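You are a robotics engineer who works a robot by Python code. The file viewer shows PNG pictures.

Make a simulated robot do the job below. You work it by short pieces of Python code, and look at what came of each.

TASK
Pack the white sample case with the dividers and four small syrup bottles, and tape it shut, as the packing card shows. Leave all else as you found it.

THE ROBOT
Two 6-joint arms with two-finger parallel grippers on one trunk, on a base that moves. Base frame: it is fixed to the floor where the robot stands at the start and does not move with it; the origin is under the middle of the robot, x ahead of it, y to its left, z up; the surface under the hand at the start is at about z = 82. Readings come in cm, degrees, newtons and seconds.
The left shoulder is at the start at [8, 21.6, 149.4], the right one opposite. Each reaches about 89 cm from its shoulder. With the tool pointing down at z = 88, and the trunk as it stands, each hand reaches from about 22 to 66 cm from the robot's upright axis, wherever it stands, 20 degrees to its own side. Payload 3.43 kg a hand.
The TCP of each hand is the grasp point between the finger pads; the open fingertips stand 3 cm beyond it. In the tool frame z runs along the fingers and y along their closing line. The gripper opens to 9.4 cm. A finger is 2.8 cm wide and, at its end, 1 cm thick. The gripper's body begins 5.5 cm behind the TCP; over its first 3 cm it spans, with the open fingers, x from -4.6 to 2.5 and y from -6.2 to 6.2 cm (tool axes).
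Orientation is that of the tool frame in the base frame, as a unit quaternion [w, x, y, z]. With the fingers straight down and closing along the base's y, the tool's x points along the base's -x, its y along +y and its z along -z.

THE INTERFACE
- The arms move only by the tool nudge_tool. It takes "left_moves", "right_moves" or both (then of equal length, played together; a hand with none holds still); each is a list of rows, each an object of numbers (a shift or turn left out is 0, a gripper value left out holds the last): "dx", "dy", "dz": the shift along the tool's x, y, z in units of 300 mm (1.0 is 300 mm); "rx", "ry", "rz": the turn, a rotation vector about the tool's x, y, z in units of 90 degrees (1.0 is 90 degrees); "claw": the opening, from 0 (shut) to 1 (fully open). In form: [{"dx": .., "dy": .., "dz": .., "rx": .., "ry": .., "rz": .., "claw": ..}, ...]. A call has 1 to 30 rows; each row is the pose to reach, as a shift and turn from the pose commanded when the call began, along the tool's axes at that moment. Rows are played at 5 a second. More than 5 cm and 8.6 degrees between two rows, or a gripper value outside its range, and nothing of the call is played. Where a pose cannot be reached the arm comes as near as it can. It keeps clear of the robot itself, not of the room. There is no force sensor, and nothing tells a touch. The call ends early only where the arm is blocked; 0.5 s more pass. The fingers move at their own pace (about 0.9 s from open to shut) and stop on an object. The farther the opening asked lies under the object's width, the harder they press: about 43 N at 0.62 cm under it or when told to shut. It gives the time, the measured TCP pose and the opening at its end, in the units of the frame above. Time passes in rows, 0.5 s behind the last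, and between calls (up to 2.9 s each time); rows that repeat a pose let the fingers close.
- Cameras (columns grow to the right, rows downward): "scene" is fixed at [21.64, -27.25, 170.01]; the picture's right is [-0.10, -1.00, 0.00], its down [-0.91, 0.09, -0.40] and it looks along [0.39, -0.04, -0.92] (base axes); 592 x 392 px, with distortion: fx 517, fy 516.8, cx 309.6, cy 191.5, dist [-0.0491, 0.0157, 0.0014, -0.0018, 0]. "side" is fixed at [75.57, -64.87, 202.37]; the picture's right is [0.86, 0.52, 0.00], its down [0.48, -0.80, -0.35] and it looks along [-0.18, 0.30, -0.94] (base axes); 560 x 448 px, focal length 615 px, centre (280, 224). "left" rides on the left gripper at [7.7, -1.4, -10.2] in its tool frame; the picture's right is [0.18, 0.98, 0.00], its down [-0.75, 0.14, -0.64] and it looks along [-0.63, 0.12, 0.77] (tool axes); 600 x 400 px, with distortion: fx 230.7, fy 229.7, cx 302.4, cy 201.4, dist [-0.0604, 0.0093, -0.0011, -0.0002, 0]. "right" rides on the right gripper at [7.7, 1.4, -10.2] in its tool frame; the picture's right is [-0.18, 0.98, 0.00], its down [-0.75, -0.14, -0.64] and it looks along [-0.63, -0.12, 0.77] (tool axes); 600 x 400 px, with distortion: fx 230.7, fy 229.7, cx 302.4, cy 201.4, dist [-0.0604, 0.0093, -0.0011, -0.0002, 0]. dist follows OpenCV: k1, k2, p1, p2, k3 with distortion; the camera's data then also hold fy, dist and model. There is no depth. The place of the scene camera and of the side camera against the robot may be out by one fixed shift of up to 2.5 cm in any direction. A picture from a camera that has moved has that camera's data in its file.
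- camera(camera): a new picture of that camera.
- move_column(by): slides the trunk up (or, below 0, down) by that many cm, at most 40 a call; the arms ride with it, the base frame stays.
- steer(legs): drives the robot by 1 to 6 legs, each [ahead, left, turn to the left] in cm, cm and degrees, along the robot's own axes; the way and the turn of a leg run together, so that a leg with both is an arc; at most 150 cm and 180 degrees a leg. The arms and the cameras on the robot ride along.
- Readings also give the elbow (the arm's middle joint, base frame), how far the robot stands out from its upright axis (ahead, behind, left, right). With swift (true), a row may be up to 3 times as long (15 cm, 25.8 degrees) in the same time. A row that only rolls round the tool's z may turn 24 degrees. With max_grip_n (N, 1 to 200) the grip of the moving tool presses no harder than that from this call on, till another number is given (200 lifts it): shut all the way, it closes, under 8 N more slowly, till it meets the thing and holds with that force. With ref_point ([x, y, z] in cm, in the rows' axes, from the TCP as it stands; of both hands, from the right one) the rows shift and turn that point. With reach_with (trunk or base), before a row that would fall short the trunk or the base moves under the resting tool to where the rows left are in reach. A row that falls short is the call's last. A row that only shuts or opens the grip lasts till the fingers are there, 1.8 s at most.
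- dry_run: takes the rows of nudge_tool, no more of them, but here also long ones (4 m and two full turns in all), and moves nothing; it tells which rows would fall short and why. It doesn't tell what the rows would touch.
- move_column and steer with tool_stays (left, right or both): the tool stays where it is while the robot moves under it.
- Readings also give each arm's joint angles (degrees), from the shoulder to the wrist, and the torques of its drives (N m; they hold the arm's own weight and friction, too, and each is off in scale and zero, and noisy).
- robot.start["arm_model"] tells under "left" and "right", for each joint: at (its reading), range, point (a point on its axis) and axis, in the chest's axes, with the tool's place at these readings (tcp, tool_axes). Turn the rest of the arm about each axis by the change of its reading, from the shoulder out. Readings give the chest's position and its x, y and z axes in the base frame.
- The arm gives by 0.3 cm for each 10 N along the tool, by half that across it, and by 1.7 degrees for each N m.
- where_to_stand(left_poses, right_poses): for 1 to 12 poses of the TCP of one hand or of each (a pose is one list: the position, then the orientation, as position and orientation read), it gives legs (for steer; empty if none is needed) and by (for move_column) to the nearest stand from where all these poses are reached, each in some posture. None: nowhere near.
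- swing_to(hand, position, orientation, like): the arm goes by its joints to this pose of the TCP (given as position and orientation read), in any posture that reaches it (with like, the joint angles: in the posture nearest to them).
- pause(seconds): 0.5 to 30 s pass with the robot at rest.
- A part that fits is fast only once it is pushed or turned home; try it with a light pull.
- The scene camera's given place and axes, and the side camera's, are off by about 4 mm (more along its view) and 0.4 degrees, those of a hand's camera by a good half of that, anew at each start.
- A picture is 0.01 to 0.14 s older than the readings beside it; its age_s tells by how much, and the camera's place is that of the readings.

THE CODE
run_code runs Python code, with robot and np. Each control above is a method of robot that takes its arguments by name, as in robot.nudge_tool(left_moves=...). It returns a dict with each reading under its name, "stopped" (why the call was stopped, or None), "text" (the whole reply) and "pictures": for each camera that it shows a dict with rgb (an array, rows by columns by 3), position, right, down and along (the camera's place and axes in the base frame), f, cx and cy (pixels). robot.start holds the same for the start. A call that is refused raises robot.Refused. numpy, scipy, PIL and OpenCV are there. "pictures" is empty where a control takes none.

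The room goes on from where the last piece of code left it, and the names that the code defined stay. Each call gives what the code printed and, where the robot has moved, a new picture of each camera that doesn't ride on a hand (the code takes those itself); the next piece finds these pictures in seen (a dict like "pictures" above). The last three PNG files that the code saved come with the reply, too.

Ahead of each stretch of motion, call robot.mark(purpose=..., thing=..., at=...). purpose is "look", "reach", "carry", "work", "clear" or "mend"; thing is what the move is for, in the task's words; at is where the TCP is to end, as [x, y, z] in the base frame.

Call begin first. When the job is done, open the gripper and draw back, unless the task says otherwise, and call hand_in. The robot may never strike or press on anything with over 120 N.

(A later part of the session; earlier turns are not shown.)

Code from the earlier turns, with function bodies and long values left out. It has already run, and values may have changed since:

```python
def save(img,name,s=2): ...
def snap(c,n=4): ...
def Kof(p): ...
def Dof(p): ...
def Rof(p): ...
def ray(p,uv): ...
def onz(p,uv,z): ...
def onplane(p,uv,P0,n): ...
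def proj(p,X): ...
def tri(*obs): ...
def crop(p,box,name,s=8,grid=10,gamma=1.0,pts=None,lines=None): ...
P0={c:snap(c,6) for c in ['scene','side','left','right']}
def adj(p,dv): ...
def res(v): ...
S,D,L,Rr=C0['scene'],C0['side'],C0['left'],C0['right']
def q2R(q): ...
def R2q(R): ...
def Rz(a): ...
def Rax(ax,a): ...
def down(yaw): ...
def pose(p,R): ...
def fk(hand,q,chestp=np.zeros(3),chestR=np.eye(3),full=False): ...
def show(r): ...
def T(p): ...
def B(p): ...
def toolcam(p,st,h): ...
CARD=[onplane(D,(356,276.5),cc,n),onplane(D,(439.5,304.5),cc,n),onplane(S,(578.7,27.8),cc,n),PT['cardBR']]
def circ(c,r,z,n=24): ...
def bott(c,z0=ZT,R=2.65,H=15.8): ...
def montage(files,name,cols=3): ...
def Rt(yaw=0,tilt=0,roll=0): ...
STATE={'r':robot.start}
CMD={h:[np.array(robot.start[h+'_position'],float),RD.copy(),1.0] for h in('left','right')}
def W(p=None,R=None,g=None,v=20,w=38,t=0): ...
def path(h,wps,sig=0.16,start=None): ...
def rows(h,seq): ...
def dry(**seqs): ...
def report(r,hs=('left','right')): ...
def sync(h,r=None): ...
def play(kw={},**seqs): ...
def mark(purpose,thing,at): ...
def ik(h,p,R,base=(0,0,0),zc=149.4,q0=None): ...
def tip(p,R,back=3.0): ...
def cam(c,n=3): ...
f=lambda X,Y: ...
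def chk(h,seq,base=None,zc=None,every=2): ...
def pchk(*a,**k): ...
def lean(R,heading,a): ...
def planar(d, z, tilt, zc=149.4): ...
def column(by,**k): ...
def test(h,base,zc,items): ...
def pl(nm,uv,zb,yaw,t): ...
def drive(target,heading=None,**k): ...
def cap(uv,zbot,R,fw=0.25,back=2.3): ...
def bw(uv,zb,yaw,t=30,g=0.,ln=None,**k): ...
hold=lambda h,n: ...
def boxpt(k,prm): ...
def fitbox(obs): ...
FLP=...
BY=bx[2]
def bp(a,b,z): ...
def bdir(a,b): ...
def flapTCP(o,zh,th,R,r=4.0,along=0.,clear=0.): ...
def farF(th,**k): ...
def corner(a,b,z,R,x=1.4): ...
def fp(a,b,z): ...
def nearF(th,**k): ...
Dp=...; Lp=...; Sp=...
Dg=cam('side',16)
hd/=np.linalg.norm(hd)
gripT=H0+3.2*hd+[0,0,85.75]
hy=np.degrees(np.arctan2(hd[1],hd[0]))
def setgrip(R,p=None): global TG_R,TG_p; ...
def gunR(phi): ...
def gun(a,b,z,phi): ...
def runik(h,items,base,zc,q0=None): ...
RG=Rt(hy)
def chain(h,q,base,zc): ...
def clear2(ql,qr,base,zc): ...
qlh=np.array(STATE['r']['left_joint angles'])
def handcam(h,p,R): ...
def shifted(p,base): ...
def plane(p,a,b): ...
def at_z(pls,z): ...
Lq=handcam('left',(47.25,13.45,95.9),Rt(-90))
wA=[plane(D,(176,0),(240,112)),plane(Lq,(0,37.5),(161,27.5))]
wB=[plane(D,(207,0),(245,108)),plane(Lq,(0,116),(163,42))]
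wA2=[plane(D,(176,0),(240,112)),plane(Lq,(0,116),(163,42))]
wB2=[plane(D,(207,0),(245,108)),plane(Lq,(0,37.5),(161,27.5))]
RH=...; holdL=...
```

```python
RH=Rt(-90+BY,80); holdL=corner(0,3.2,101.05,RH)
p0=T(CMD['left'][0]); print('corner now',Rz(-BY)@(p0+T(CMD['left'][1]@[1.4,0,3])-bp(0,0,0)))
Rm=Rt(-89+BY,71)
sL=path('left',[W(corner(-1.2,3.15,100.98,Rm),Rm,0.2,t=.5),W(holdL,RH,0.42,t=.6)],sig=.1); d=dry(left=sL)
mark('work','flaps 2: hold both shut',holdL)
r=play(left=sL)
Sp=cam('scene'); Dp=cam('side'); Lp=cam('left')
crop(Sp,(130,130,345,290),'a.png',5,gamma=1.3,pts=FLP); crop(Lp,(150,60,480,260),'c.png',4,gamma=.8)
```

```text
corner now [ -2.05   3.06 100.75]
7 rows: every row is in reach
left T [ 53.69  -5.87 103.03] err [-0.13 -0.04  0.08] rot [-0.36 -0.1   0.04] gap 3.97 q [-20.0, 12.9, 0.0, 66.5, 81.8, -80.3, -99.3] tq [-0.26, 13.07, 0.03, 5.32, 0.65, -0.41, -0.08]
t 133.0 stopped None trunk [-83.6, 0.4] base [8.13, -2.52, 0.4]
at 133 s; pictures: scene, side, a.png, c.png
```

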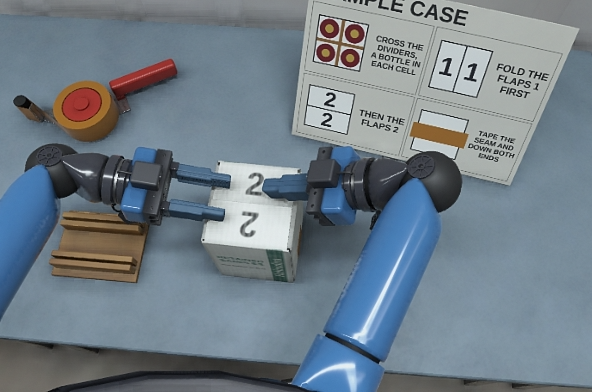

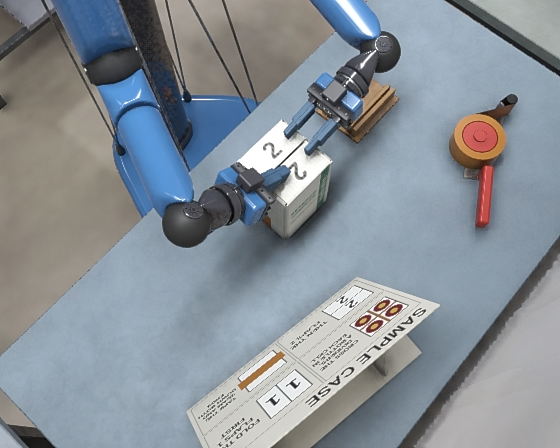

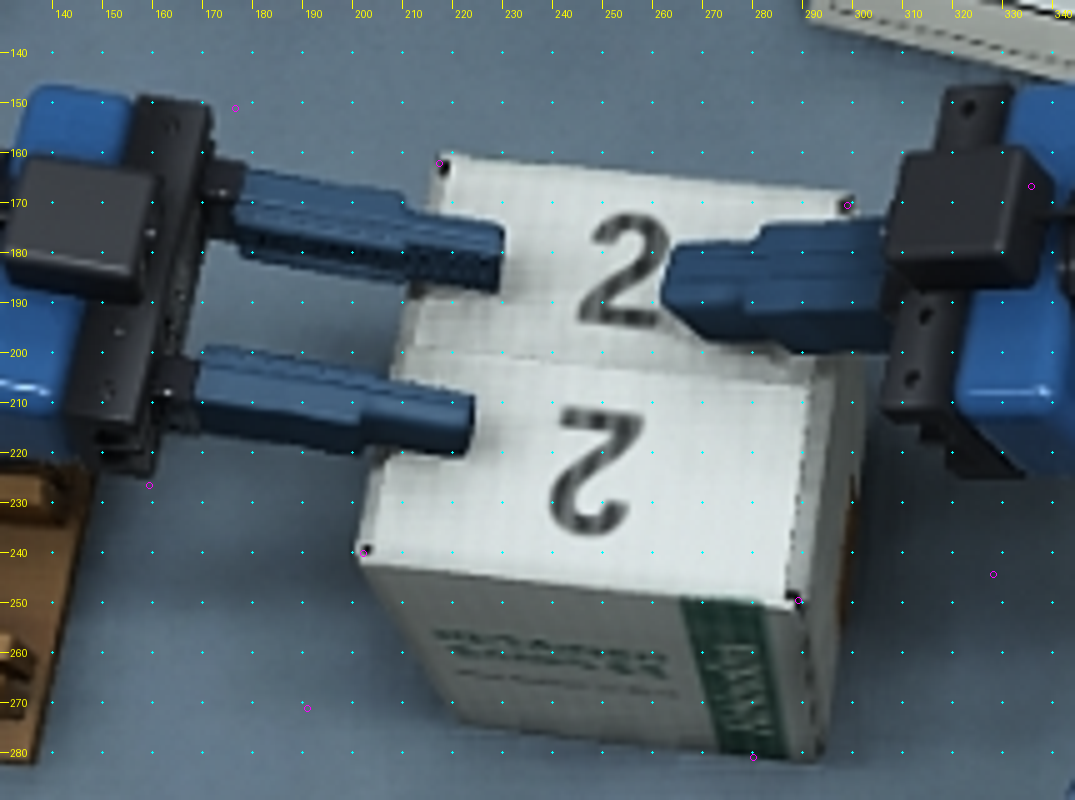

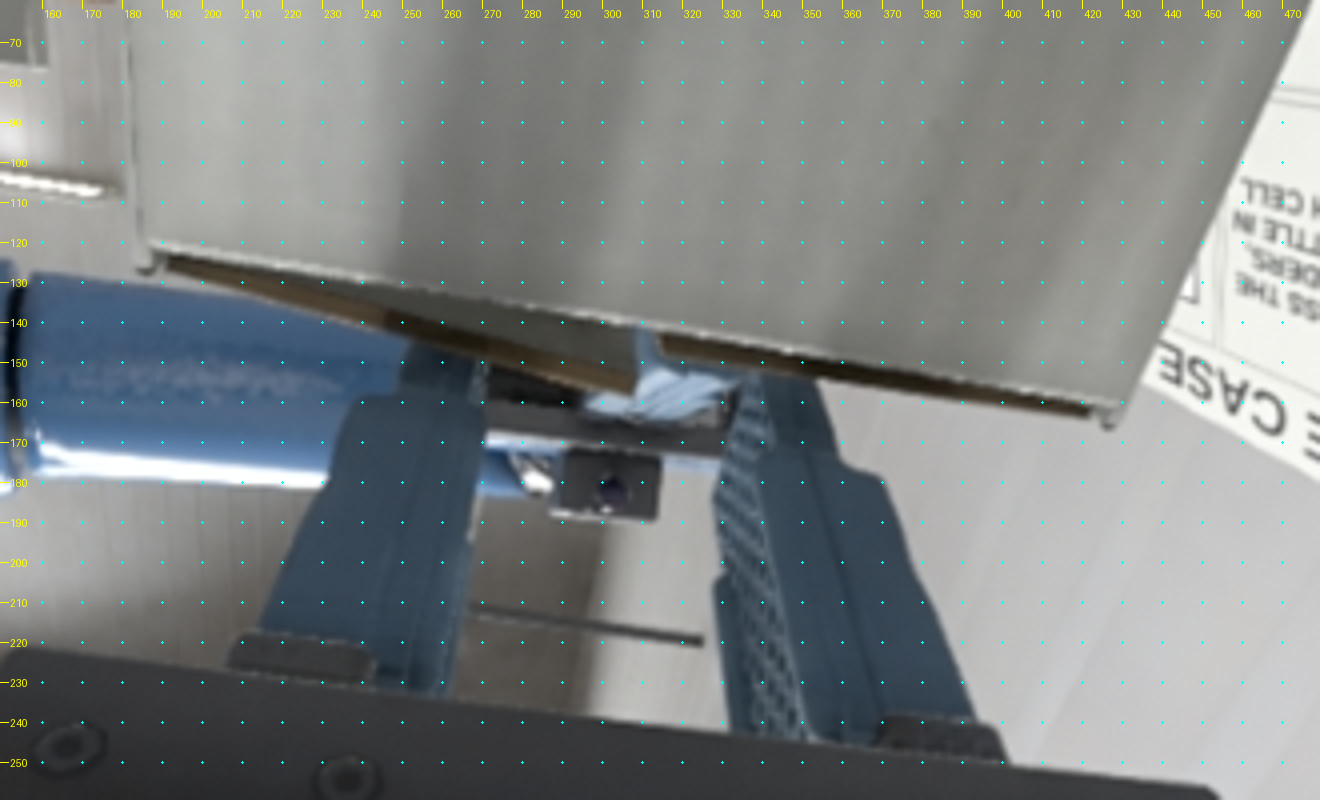

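```python
cq=np.array([T(c) for c in CARD]); CP=np.array([cq[0]*(1-s)*(1-t)+cq[1]*s*(1-t)+cq[2]*s*t+cq[3]*(1-s)*t for s in np.linspace(0,1,12) for t in np.linspace(0,1,16)])
BXP=np.array([bp(a,b,z) for a in(-6.4,-3,0,3,6.4) for b in(-6.4,-3,0,3,6.4) for z in(85,90,95,101.3)])
def curbase():
    r=STATE['r']; return (*T(r['chest position'])[:2],np.degrees(np.arctan2(r['chest axes'][0][1],r['chest axes'][0][0]))), r['chest position'][2]
def dist_pts(ch,P): return (np.linalg.norm(ch[0][:,None]-P[None],axis=2)-ch[1][:,None]).min()
def simdrive(target,pR,RR,pL,RL,n=6):
    b0,zc=curbase(); bb=B([b0[0],b0[1],0])
    qr,e=ik('right',B(pR),RR,(bb[0],bb[1],b0[2]),zc,STATE['r']['right_joint angles']); print('qr',np.round(qr),round(e,2))
    ql=np.array(STATE['r']['left_joint angles'])
    for s in np.linspace(0,1,n):
        base=np.array(b0)*(1-s)+np.array(target)*s; b=B([base[0],base[1],0])
        ql,e=ik('left',B(pL),RL,(b[0],b[1],base[2]),zc,ql); ch=chain('right',qr,base,zc)
        print(round(s,1),'tcp',np.round(ch[0][-2]),'L',np.round(ql[[0,1,3,4,5,6]]),round(e,2),'arms',round(clear2(ql,qr,base,zc),1),'card',round(dist_pts(ch,CP),1),'box',round(dist_pts(ch,BXP),1))
sG=(15,8,30)
pR=np.array([70,-30,110.]); RR=Rt(-35,12)
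simdrive(sG,pR,RR,holdL,RH)
```

```text
qr [  19.   22.    0.   97.   -6. -108.   25.] 0.0
0.0 tcp [ 70. -30. 111.] L [-20.  13.  66.  82. -80. -99.] 0.0 arms 17.6 card 12.3 box 14.5
0.2 tcp [ 74. -22. 111.] L [ -29.   16.   62.   82.  -78. -100.] 0.0 arms 13.3 card 10.2 box 12.3
0.4 tcp [ 77. -13. 111.] L [ -37.   19.   58.   83.  -76. -101.] 0.0 arms 10.5 card 9.0 box 11.5
0.6 tcp [ 79.  -4. 111.] L [ -44.   22.   53.   84.  -74. -103.] 0.0 arms 7.0 card 13.0 box 11.1
0.8 tcp [ 81.   5. 111.] L [ -51.   26.   47.   85.  -72. -105.] 0.0 arms 3.7 card 20.4 box 11.3
1.0 tcp [ 82.  13. 111.] L [ -58.   29.   41.   86.  -71. -107.] 0.0 arms 2.4 card 28.0 box 12.9
at 133 s; pictures: none, as the robot has not moved
```

```python
for pR,RR in [((73,-28,106),Rt(-35,0)),((72,-30,104),Rt(-35,0)),((74,-30,108),Rt(-35,0))]:
    print(pR); simdrive(sG,np.array(pR,float),RR,holdL,RH)
```

```text
(73, -28, 106)
qr [  18.   31.    0.   76.    0. -106.   27.] 0.0
0.0 tcp [ 73. -28. 107.] L [-20.  13.  66.  82. -80. -99.] 0.0 arms 17.6 card 8.3 box 14.0
0.2 tcp [ 77. -19. 107.] L [ -29.   16.   62.   82.  -78. -100.] 0.0 arms 13.7 card 6.6 box 14.1
0.4 tcp [ 80. -11. 107.] L [ -37.   19.   58.   83.  -76. -101.] 0.0 arms 11.1 card 7.0 box 14.1
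0.6 tcp [ 82.  -2. 107.] L [ -44.   22.   53.   84.  -74. -103.] 0.0 arms 7.5 card 13.1 box 14.1
0.8 tcp [ 83.   8. 107.] L [ -51.   26.   47.   85.  -72. -105.] 0.0 arms 5.3 card 20.8 box 14.4
1.0 tcp [ 84.  17. 107.] L [ -58.   29.   41.   86.  -71. -107.] 0.0 arms 5.2 card 29.3 box 16.5
(72, -30, 104)
qr [  20.   29.    0.   75.    0. -104.   25.] 0.0
0.0 tcp [ 72. -30. 105.] L [-20.  13.  66.  82. -80. -99.] 0.0 arms 17.8 card 7.9 box 14.0
0.2 tcp [ 76. -21. 105.] L [ -29.   16.   62.   82.  -78. -100.] 0.0 arms 13.4 card 6.0 box 13.4
0.4 tcp [ 79. -13. 105.] L [ -37.   19.   58.   83.  -76. -101.] 0.0 arms 10.9 card 5.2 box 13.3
0.6 tcp [ 82.  -4. 105.] L [ -44.   22.   53.   84.  -74. -103.] 0.0 arms 7.6 card 10.7 box 13.3
0.8 tcp [ 83.   5. 105.] L [ -51.   26.   47.   85.  -72. -105.] 0.0 arms 5.0 card 18.2 box 13.7
1.0 tcp [ 84.  14. 105.] L [ -58.   29.   41.   86.  -71. -107.] 0.0 arms 4.4 card 26.8 box 15.4
(74, -30, 108)
qr [  20.   33.    0.   74.    0. -108.   25.] 0.0
0.0 tcp [ 74. -30. 109.] L [-20.  13.  66.  82. -80. -99.] 0.0 arms 19.6 card 8.2 box 16.4
0.2 tcp [ 78. -21. 109.] L [ -29.   16.   62.   82.  -78. -100.] 0.0 arms 15.5 card 6.2 box 15.2
0.4 tcp [ 81. -12. 109.] L [ -37.   19.   58.   83.  -76. -101.] 0.0 arms 12.3 card 5.8 box 15.2
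0.6 tcp [ 84.  -3. 109.] L [ -44.   22.   53.   84.  -74. -103.] 0.0 arms 8.6 card 11.8 box 15.2
0.8 tcp [ 85.   6. 109.] L [ -51.   26.   47.   85.  -72. -105.] 0.0 arms 6.5 card 19.6 box 15.5
1.0 tcp [ 86.  15. 109.] L [ -58.   29.   41.   86.  -71. -107.] 0.0 arms 6.5 card 28.2 box 17.4
at 133 s; pictures: none, as the robot has not moved
```

```python
pR=np.array([73,-28,107.]); RR=Rt(-42,0); p0=T(CMD['right'][0])
sR=path('right',[W(p0+[1.5,-2,3.5],Rt(78,56),v=12,w=41),W((64,-25,108),Rt(30,28),0.4,w=41),W(pR,RR,0.55,w=41)]); pchk('right',sR,every=3); d=dry(right=sR)
if 'every row' in d['text']:
    mark('reach','tape gun',gripT)
    r=play(right=sR)
    r=drive(sG[:2],sG[2],tool_stays='left')
    Sp=cam('scene'); Rp_=cam('right'); Lp=cam('left')
    crop(Sp,(130,130,345,290),'a.png',4,gamma=1.3,pts=FLP); crop(Lp,(150,60,480,260),'b.png',3,gamma=.8); save(Rp_['rgb'],'c.png',2.3)
```

```text
0 [ 55.4 -16.8 103.7] [  33.   -0.   95.   62. -106.  -93.] 0.0
3 [ 57.8 -19.5 107. ] [  34.    0.  106.   55. -105.  -79.] 0.0
6 [ 60.8 -22.2 107.5] [ 31.   1. 112.  39. -98. -59.] 0.0
9 [ 63.9 -24.8 107.9] [ 25.   4. 113.  21. -96. -39.] 0.0
12 [ 66.7 -25.9 107.7] [  21.   11.  107.   10. -100.  -15.] 0.0
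15 [ 69.5 -26.8 107.4] [  19.   19.   96.    3. -104.    7.] 0.0
18 [ 72.3 -27.8 107.1] [  18.   28.   82.    0. -107.   29.] 0.0
20 [ 73. -28. 107.] [  18.   31.   77.    0. -108.   34.] 0.0
21 rows: every row is in reach
right T [ 73.11 -27.89 107.02] err [0.11 0.11 0.02] rot [-0.22  0.06 -0.21] gap 5.16 q [17.9, 31.1, 0.0, 76.7, -0.3, -107.8, 34.6] tq [-0.67, 13.85, -0.13, 6.0, -0.06, -0.05, 0.03]
t 137.9 stopped None trunk [-83.6, 0.4] base [8.13, -2.52, 0.4]
leg [7.9172680279875465, 7.80840004202424, 29.730711819135472]
left T [ 53.48  -5.94 103.17] err [-0.34 -0.12  0.22] rot [-0.25 -0.1   0.16] gap 3.97 q [-52.9, 31.3, 0.0, 37.7, 86.4, -71.5, -109.1] tq [-0.72, 16.52, 0.11, 4.3, 0.22, -0.36, -0.01]
right T [ 81.98  10.04 107.03] err [ 8.98 38.04  0.03] rot [-0.36 -0.02 24.69] gap 5.16 q [17.9, 31.1, 0.0, 76.7, -0.3, -107.8, 34.5] tq [-0.4, 13.97, 0.0, 6.2, -0.01, -0.04, 0.03]
t 142.1 stopped None trunk [-83.6, 0.4] base [13.46, 5.11, 25.0]
chest [ 12.09   7.42 150.33] [0.9054, 0.4245, 0.0003]
at 142 s; pictures: scene, side, a.png, b.png, c.png
```

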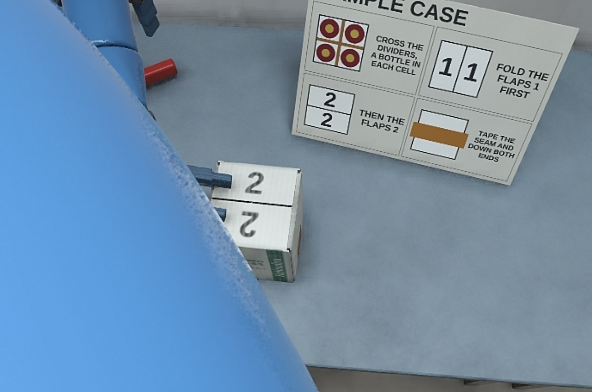

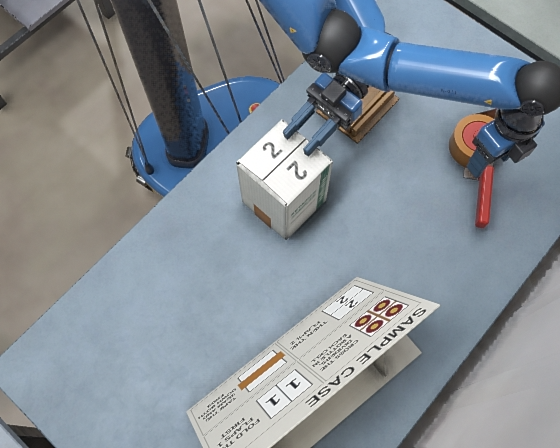

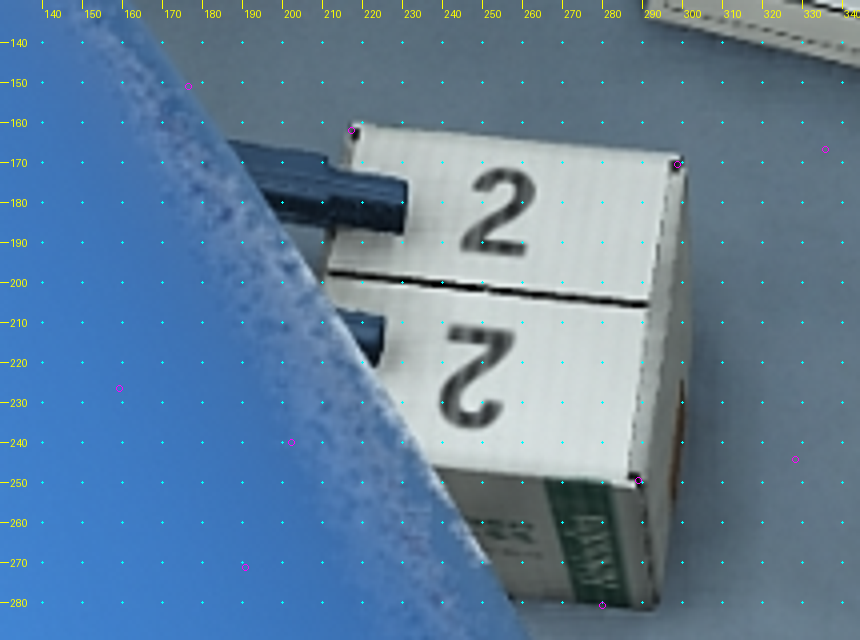

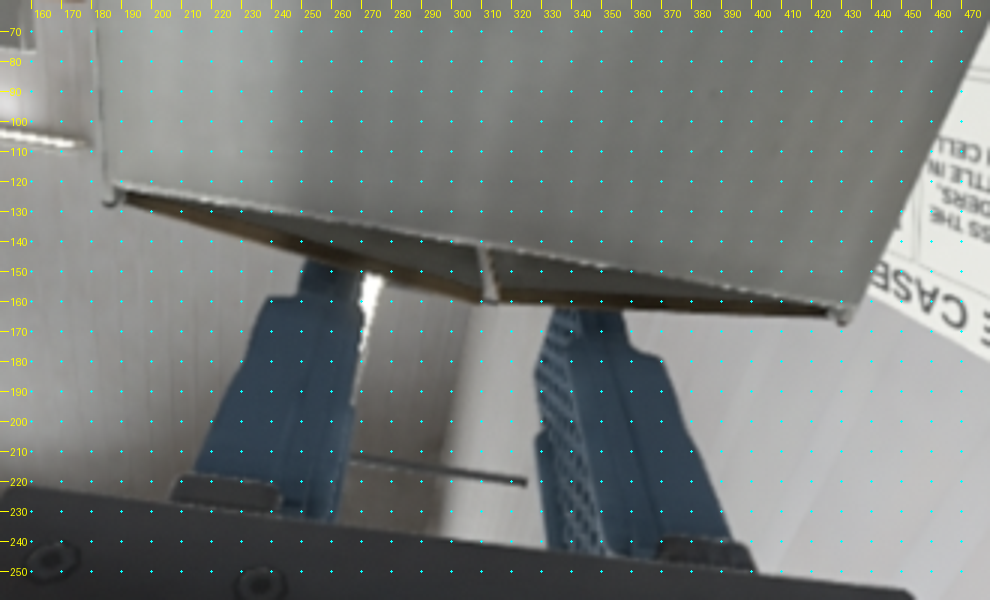

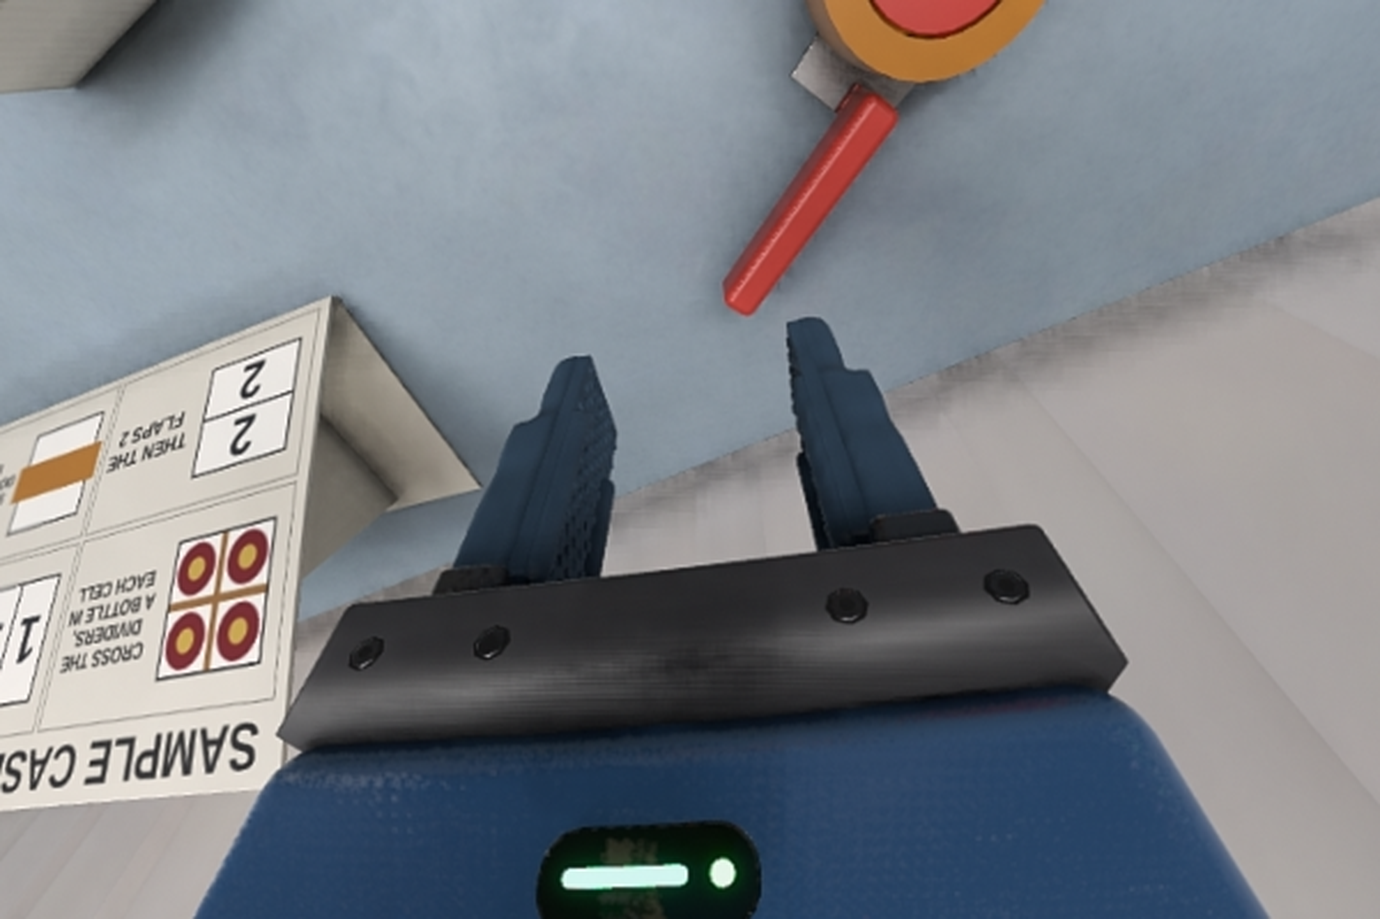

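```python
print(r['text'][:900])
for h in CMD: sync(h)
print([T(onz(Rp_,f(*uv),86.5)) for uv in [(868,97),(897,112),(727,300),(752,314)]])
base,zc=curbase(); b=B([base[0],base[1],0])
for z in (150,146,143,141,139,137):
    qr,er=ik('right',B(gripT),RG,(b[0],b[1],base[2]),z,[0,45,0,35,0,-80,80]); ql,el=ik('left',CMD['left'][0],CMD['left'][1],(b[0],b[1],base[2]),z,STATE['r']['left_joint angles'])
    print(z,np.round(qr),round(er,2),np.round(ql),round(clear2(ql,qr,base,z),1))
sR=path('right',[W(gripT+[0,0,6],RG,0.55),W(gripT,v=9)]); d=dry(right=sR)
crop(Rp_,(300,0,430,150),'a.png',8,gamma=.8)
```

```text
time: 142.1
left_position: [51.61, -15.23, 103.17]
left_orientation: [0.408, 0.593, 0.483, -0.499]
left_finger_gap: 3.97
left_joint angles: [-52.9, 31.3, 0.0, 37.7, 86.4, -71.5, -109.1]
left_joint torques: [-0.72, 16.52, 0.11, 4.3, 0.22, -0.36, -0.01]
left_elbow: [30.57, 17.8, 121.55]
right_position: [82.47, -4.49, 107.03]
right_orientation: [0.001, 0.237, 0.972, -0.003]
right_finger_gap: 5.16
right_joint angles: [17.9, 31.1, 0.0, 76.7, -0.3, -107.8, 34.5]
right_joint torques: [-0.4, 13.97, 0.0, 6.2, -0.01, -0.04, 0.03]
right_elbow: [51.37, -7.97, 121.8]
trunk travel left (down, up): [-83.6, 0.4]
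robot x, y, heading: [13.46, 5.11, 25.0]
stands out: [64.0, 39.7, 37.4, 42.9]
chest position: [13.2, 5.19, 150.33]
chest axes: [[0.9054, 0.4245, 0.0003], [-0.4245, 0.9054, 0.0001], [-0.0002, -0.0002, 1.0]]
cut short: leg 1
[array([80.92, 19.93, 86.5 ]), array([82.19, 21.03, 86.5 ]), array([87.15,  9.27, 86.5 ]), array([88.67, 10.23, 86.5 ])]
150 [ 11.  46.   0.  12.   0. -53.  83.] 2.56 [ -53.   30.    0.   40.   86.  -71. -107.] 6.1
146 [ 11.  49.   0.  12.   0. -60.  83.] 0.78 [-53.  26.   0.  55.  83. -72. -96.] 5.5
143 [ 11.  44.   0.  28.   0. -72.  83.] 0.0 [-53.  25.   0.  62.  81. -73. -90.] 3.1
141 [ 11.  41.   0.  38.   0. -79.  83.] 0.0 [-53.  25.   0.  67.  79. -74. -86.] 0.3
139 [ 11.  39.   0.  45.   0. -84.  83.] 0.0 [-53.  24.   0.  71.  78. -75. -82.] -2.5
137 [ 11.  38.   0.  50.   0. -88.  83.] 0.0 [-53.  24.   0.  74.  78. -76. -78.] -4.9
12 rows: right hand would fall short: row 8, 9, 10, 11, 12 (row 8: the arm is stretched; short by 1.2 cm and 1.0 degrees; the last pose is in reach with the trunk moved by -20.0 cm; with reach_with the robot looks for a place from which the rows are in reach)
at 142 s; pictures: scene, side, a.png
```

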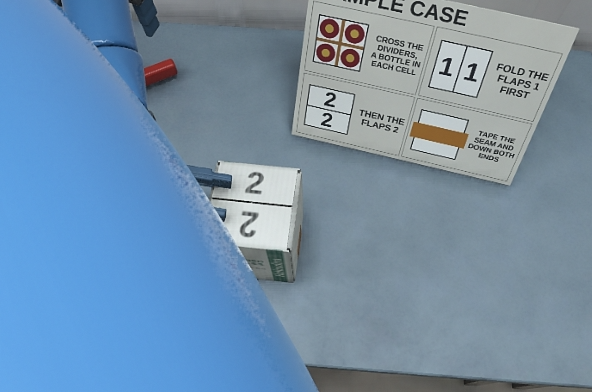

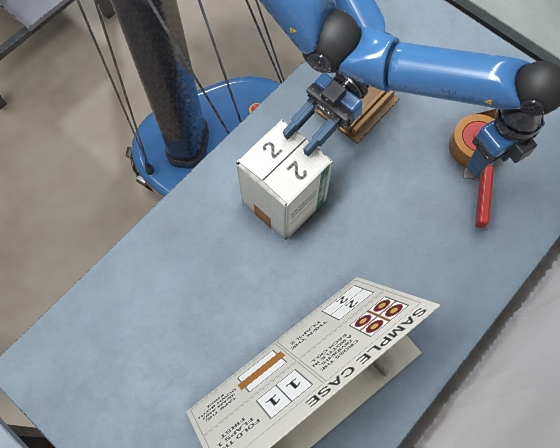

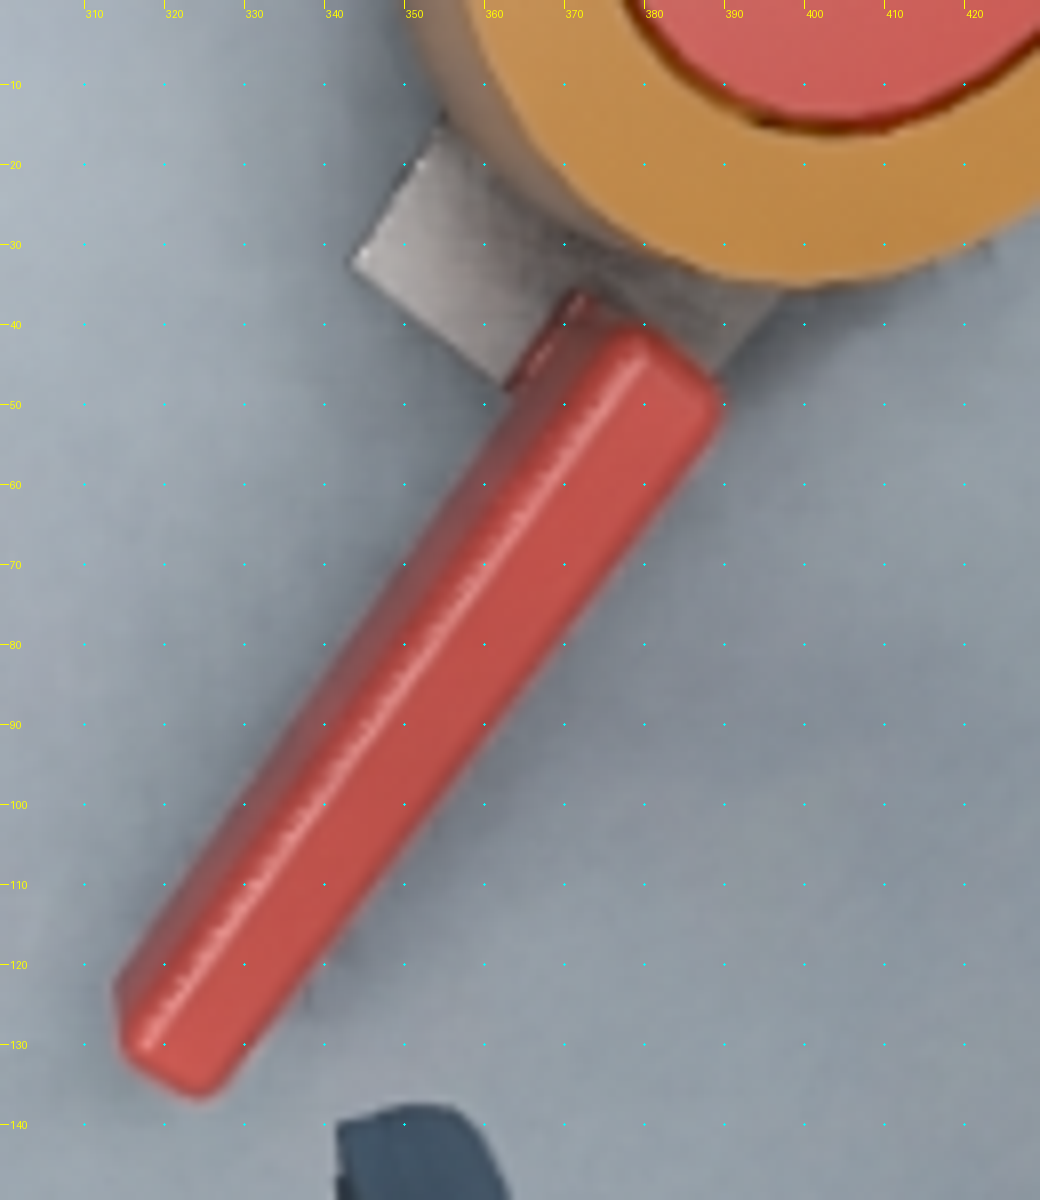

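```python
gripA=gripT+[0.05,0.27,0]
for dz in (6.8,7.3,8):
    sR=path('right',[W(gripA+[0,0,dz],RG,0.5)]); d=dry(right=sR)
    if 'every row' in d['text']: break
print(dz)
if 'every row' in d['text']:
    mark('reach','tape gun',gripA)
    r=play(right=sR)
    Rp_=cam('right'); Dp=cam('side')
    save(Rp_['rgb'],'a.png',2.3); crop(Dp,(280,0,560,240),'b.png',4,gamma=.8)
```

```text
8 rows: every row is in reach
6.8
right T [83.14 18.04 92.64] err [-0.03  0.28  0.09] rot [-0.1   0.05 -0.15] gap 4.75 q [10.7, 48.3, 0.0, 18.2, -0.1, -66.6, 84.1] tq [-0.6, 16.97, -0.01, 5.11, 0.03, 0.0, 0.06]
t 144.3 stopped None trunk [-83.6, 0.4] base [13.46, 5.11, 25.0]
at 144 s; pictures: scene, side, a.png, b.png
```

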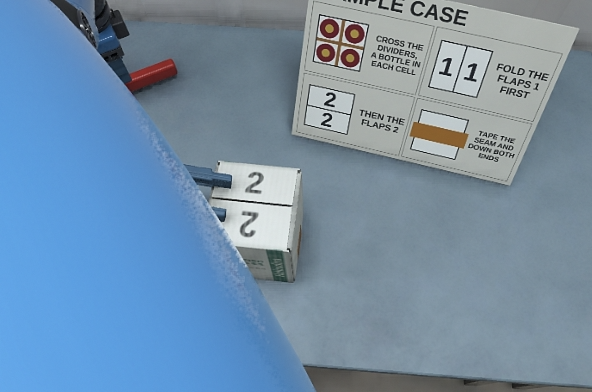

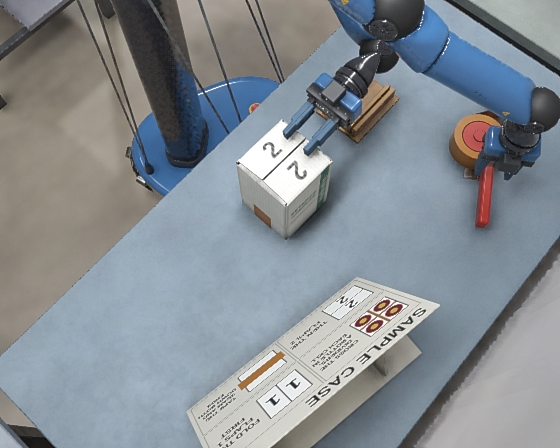

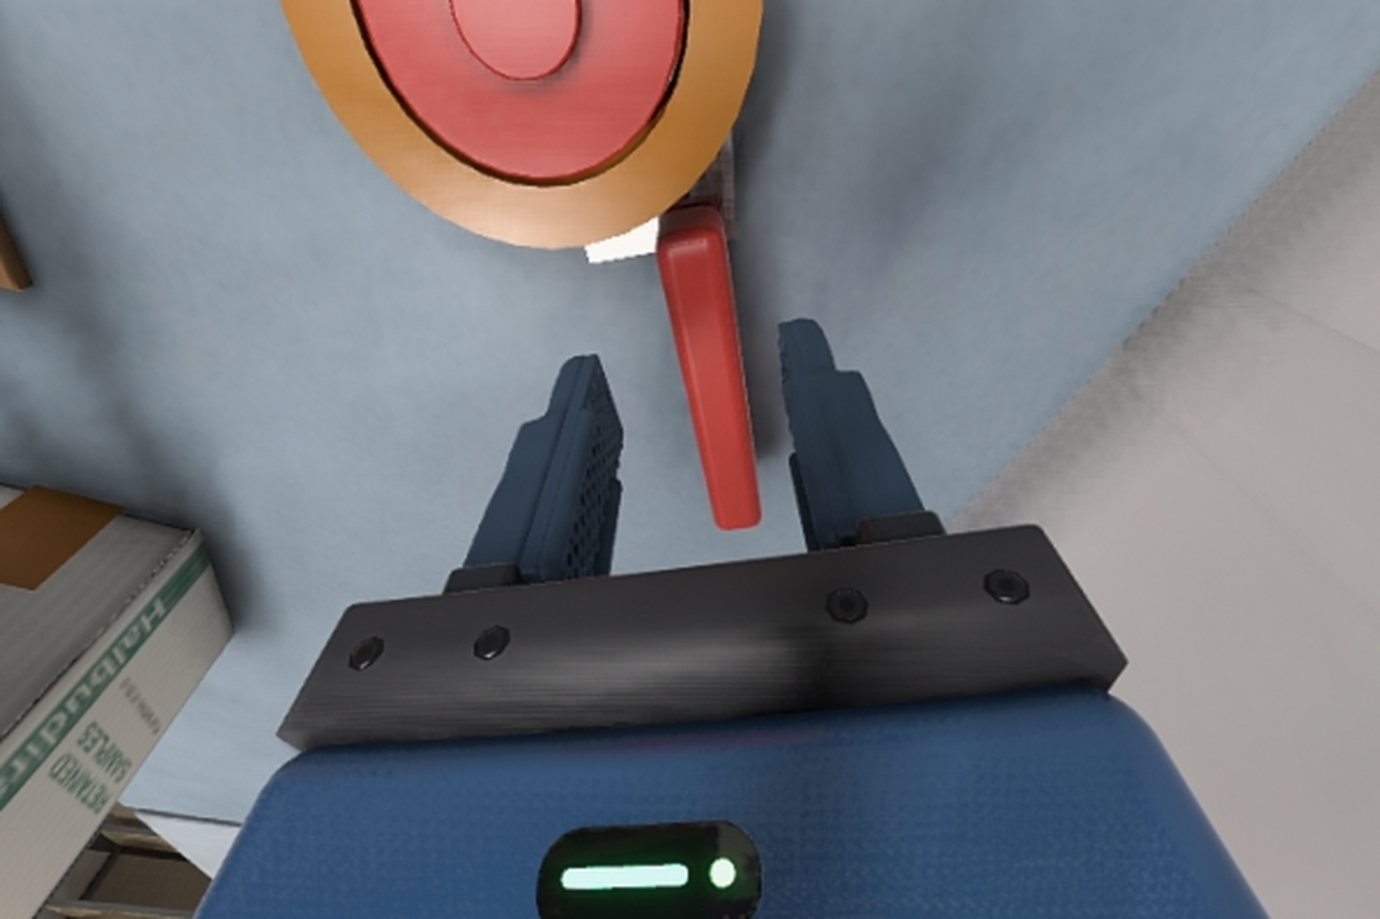

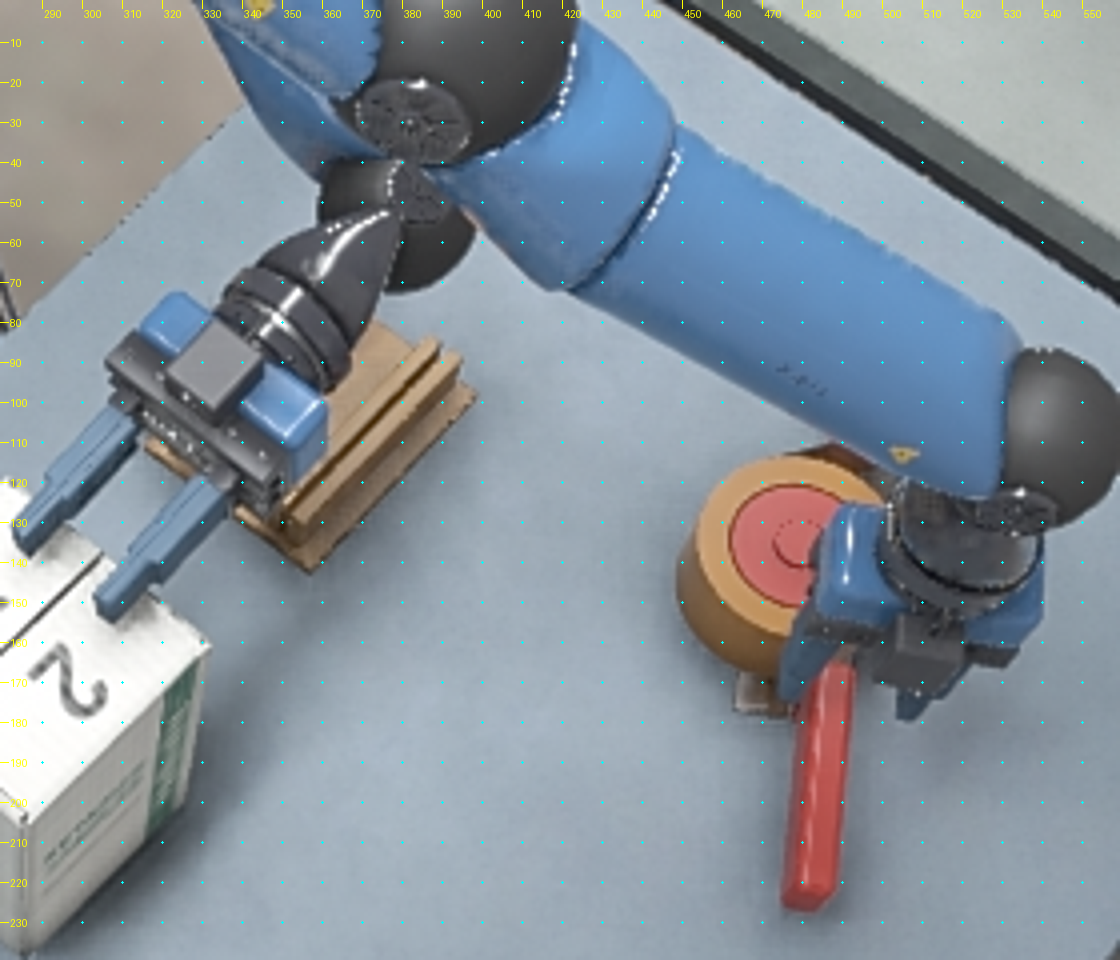

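```python
Pt=np.array(r['right_position']);Rq=q2R(r['right_orientation'])
for uv in [(658,243),(724,232),(717,526),(761,521),(590,263),(654,253)]:
    print(uv,Rq.T@(onz(Rp_,f(*uv),86.45 if uv[0]>657 else 82.55)-Pt))
mark('reach','tape gun',gripA)
r=robot.move_column(by=-6.8,tool_stays='left'); CMD['right'][0]=CMD['right'][0]+[0,0,-6.8]; report(r); print(r['text'][-120:])
Rp_=cam('right'); Dp=cam('side'); Lp=cam('left')
save(Rp_['rgb'],'a.png',2.3); crop(Dp,(280,0,560,240),'b.png',4,gamma=.8); crop(Lp,(150,60,480,260),'c.png',2.5,gamma=.8)
```

```text
(658, 243) [ 2.91 -0.7   6.19]
(724, 232) [2.87 1.31 6.18]
(717, 526) [-9.66 -0.91  6.2 ]
(761, 521) [-9.7   1.07  6.2 ]
(590, 263) [ 1.54 -3.91 10.09]
(654, 253) [ 1.45 -1.42 10.09]
left T [ 53.64  -5.99 103.14] err [ 0.16 -0.04 -0.03] rot [-0.06  0.07 -0.17] gap 3.97 q [-52.9, 25.4, 0.0, 60.9, 81.1, -73.5, -91.1] tq [0.09, 16.36, 0.16, 5.26, 0.37, -0.19, -0.04]
right T [83.05 18.12 85.79] err [-0.12  0.36  0.04] rot [-0.    0.    0.01] gap 4.75 q [10.7, 47.8, 0.0, 19.7, -0.1, -67.6, 84.0] tq [-0.47, 16.46, -0.22, 5.59, -0.05, -0.11, 0.04]
t 145.8 stopped None trunk [-76.8, 7.2] base [13.46, 5.11, 25.0]
 position: [13.25, 5.14, 143.58]
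chest axes: [[0.9055, 0.4243, -0.0001], [-0.4243, 0.9055, -0.0001], [0.0, 0.0001, 1.0]]
at 146 s; pictures: scene, side, a.png, b.png, c.png
```

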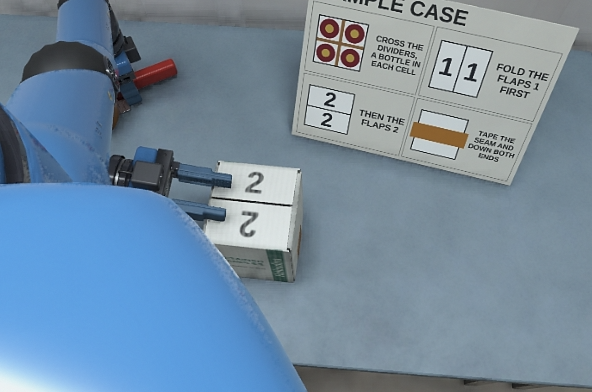

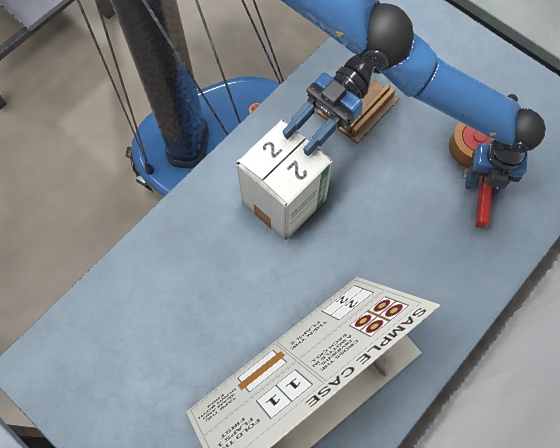

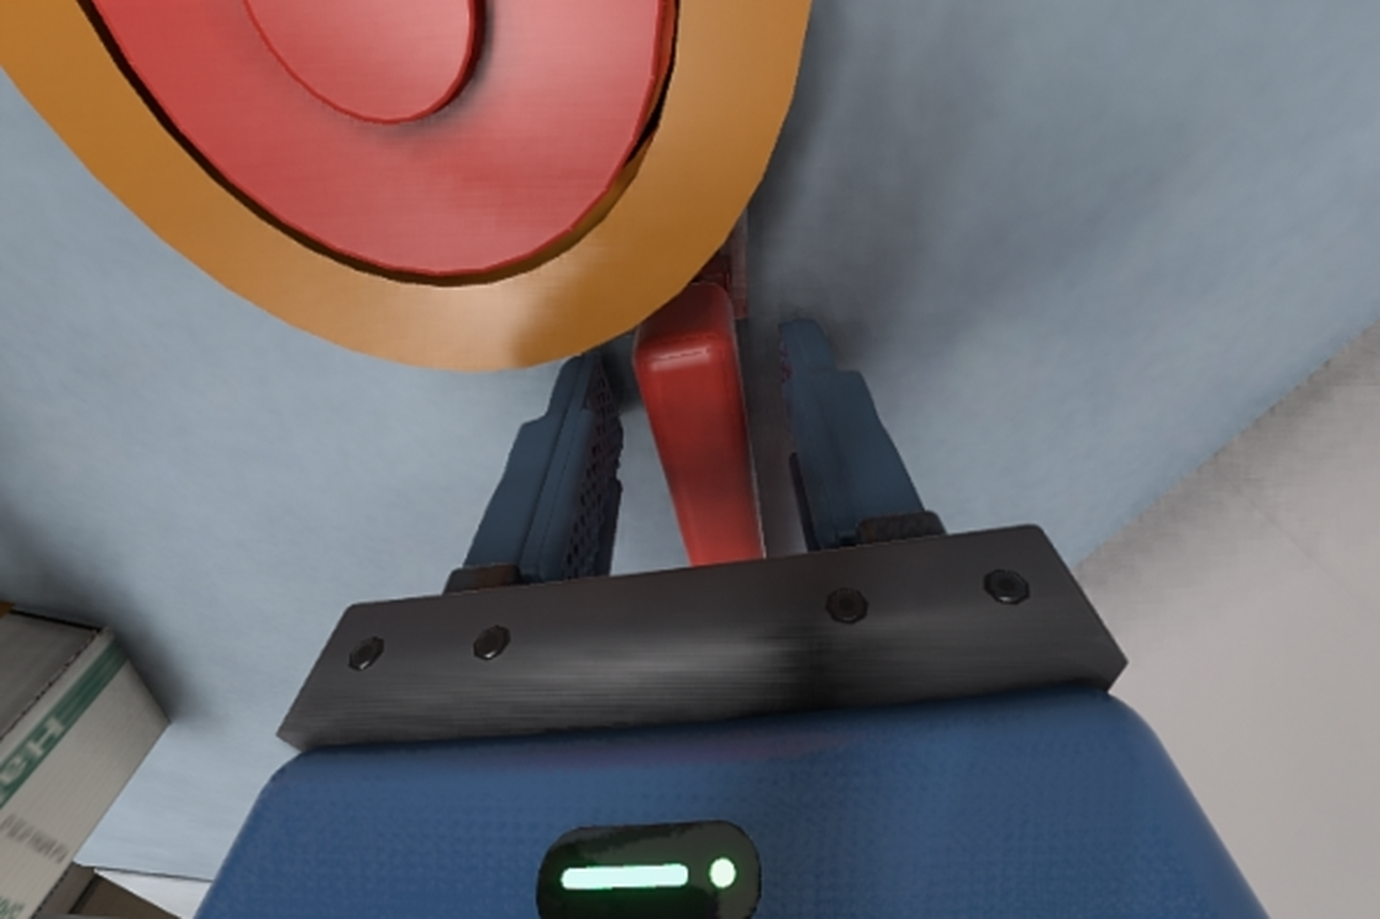

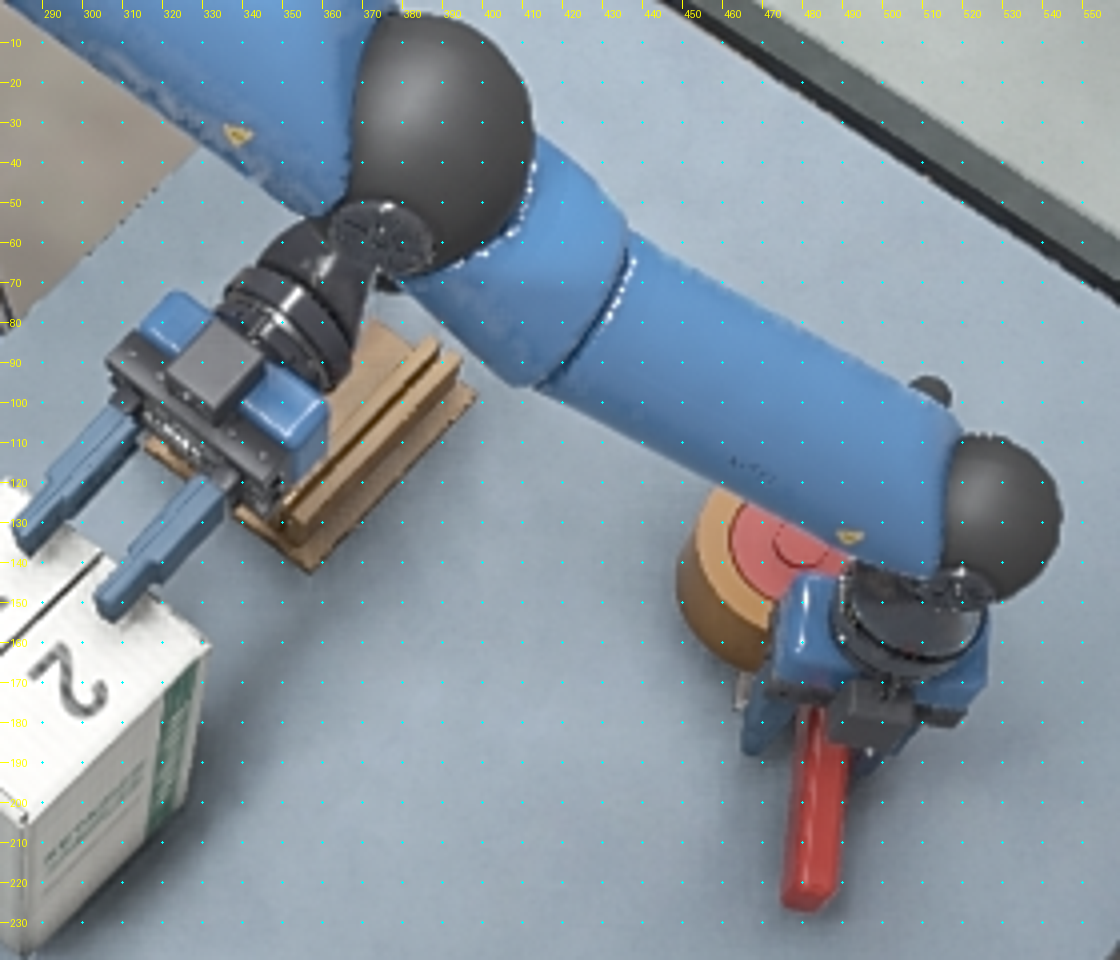

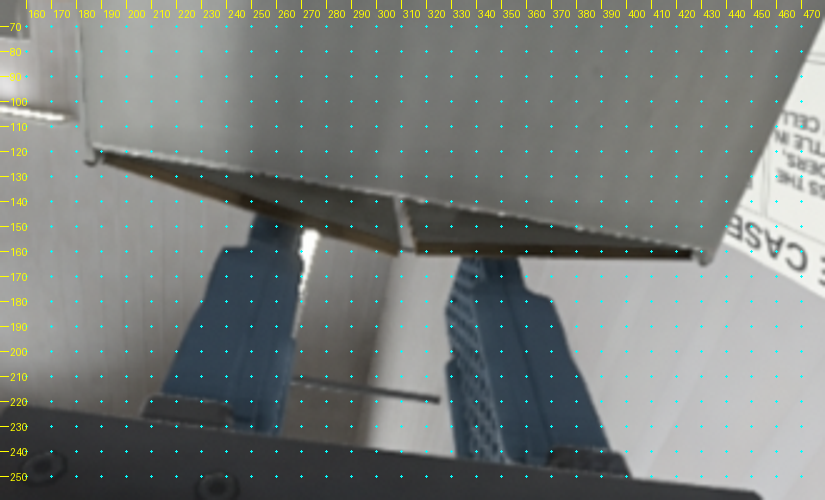

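```python
CMD['right'][0]=B([83.1,18.08,85.8]); CMD['right'][1]=RG.copy()
gq=T(CMD['right'][0])+0.3*hd; RG1=Rz(-0.8)@RG
d=dry(right=[(B(gq),RG,0.4)])
r=play(dict(max_grip_n=200),right=[(B(gq),RG,0.4),(B(gq),RG,0.0)])
GRIP=(gq.copy(),RG.copy())
Rg0=cam('right')
mark('carry','tape gun',gq+[0,0,6.8])
r=robot.move_column(by=6.8,tool_stays='left'); CMD['right'][0]=CMD['right'][0]+[0,0,6.8]; report(r)
Rp_=cam('right'); Dp=cam('side')
save(Rg0['rgb'],'c.png',1.6); save(Rp_['rgb'],'a.png',1.6); crop(Dp,(280,0,560,240),'b.png',4,gamma=.8)
```

```text
1 rows: every row is in reach
right T [83.38 17.8  86.  ] err [ 0.13 -0.02  0.2 ] rot [ 0.    0.   -0.15] gap 2.64 q [11.0, 48.1, 0.0, 19.0, 0.0, -67.2, 83.8] tq [-0.43, 14.92, -0.23, 4.44, 0.21, -0.27, -0.06]
t 146.8 stopped None trunk [-76.8, 7.2] base [13.47, 5.11, 25.0]
left T [ 53.62  -5.92 103.03] err [ 0.14  0.02 -0.14] rot [-0.29  0.02  0.18] gap 3.96 q [-52.9, 31.3, 0.0, 37.6, 86.7, -71.6, -109.3] tq [-0.03, 16.2, 0.0, 4.06, 0.04, -0.29, -0.02]
right T [83.24 17.59 92.57] err [-0.02 -0.23 -0.03] rot [0.26 0.01 0.01] gap 2.64 q [11.2, 47.1, 0.0, 20.8, 0.3, -67.8, 83.5] tq [-1.12, 18.33, 0.07, 6.62, 0.29, -0.17, 0.08]
t 148.6 stopped None trunk [-83.6, 0.4] base [13.46, 5.11, 25.0]
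at 149 s; pictures: scene, side, c.png, a.png, b.png
```

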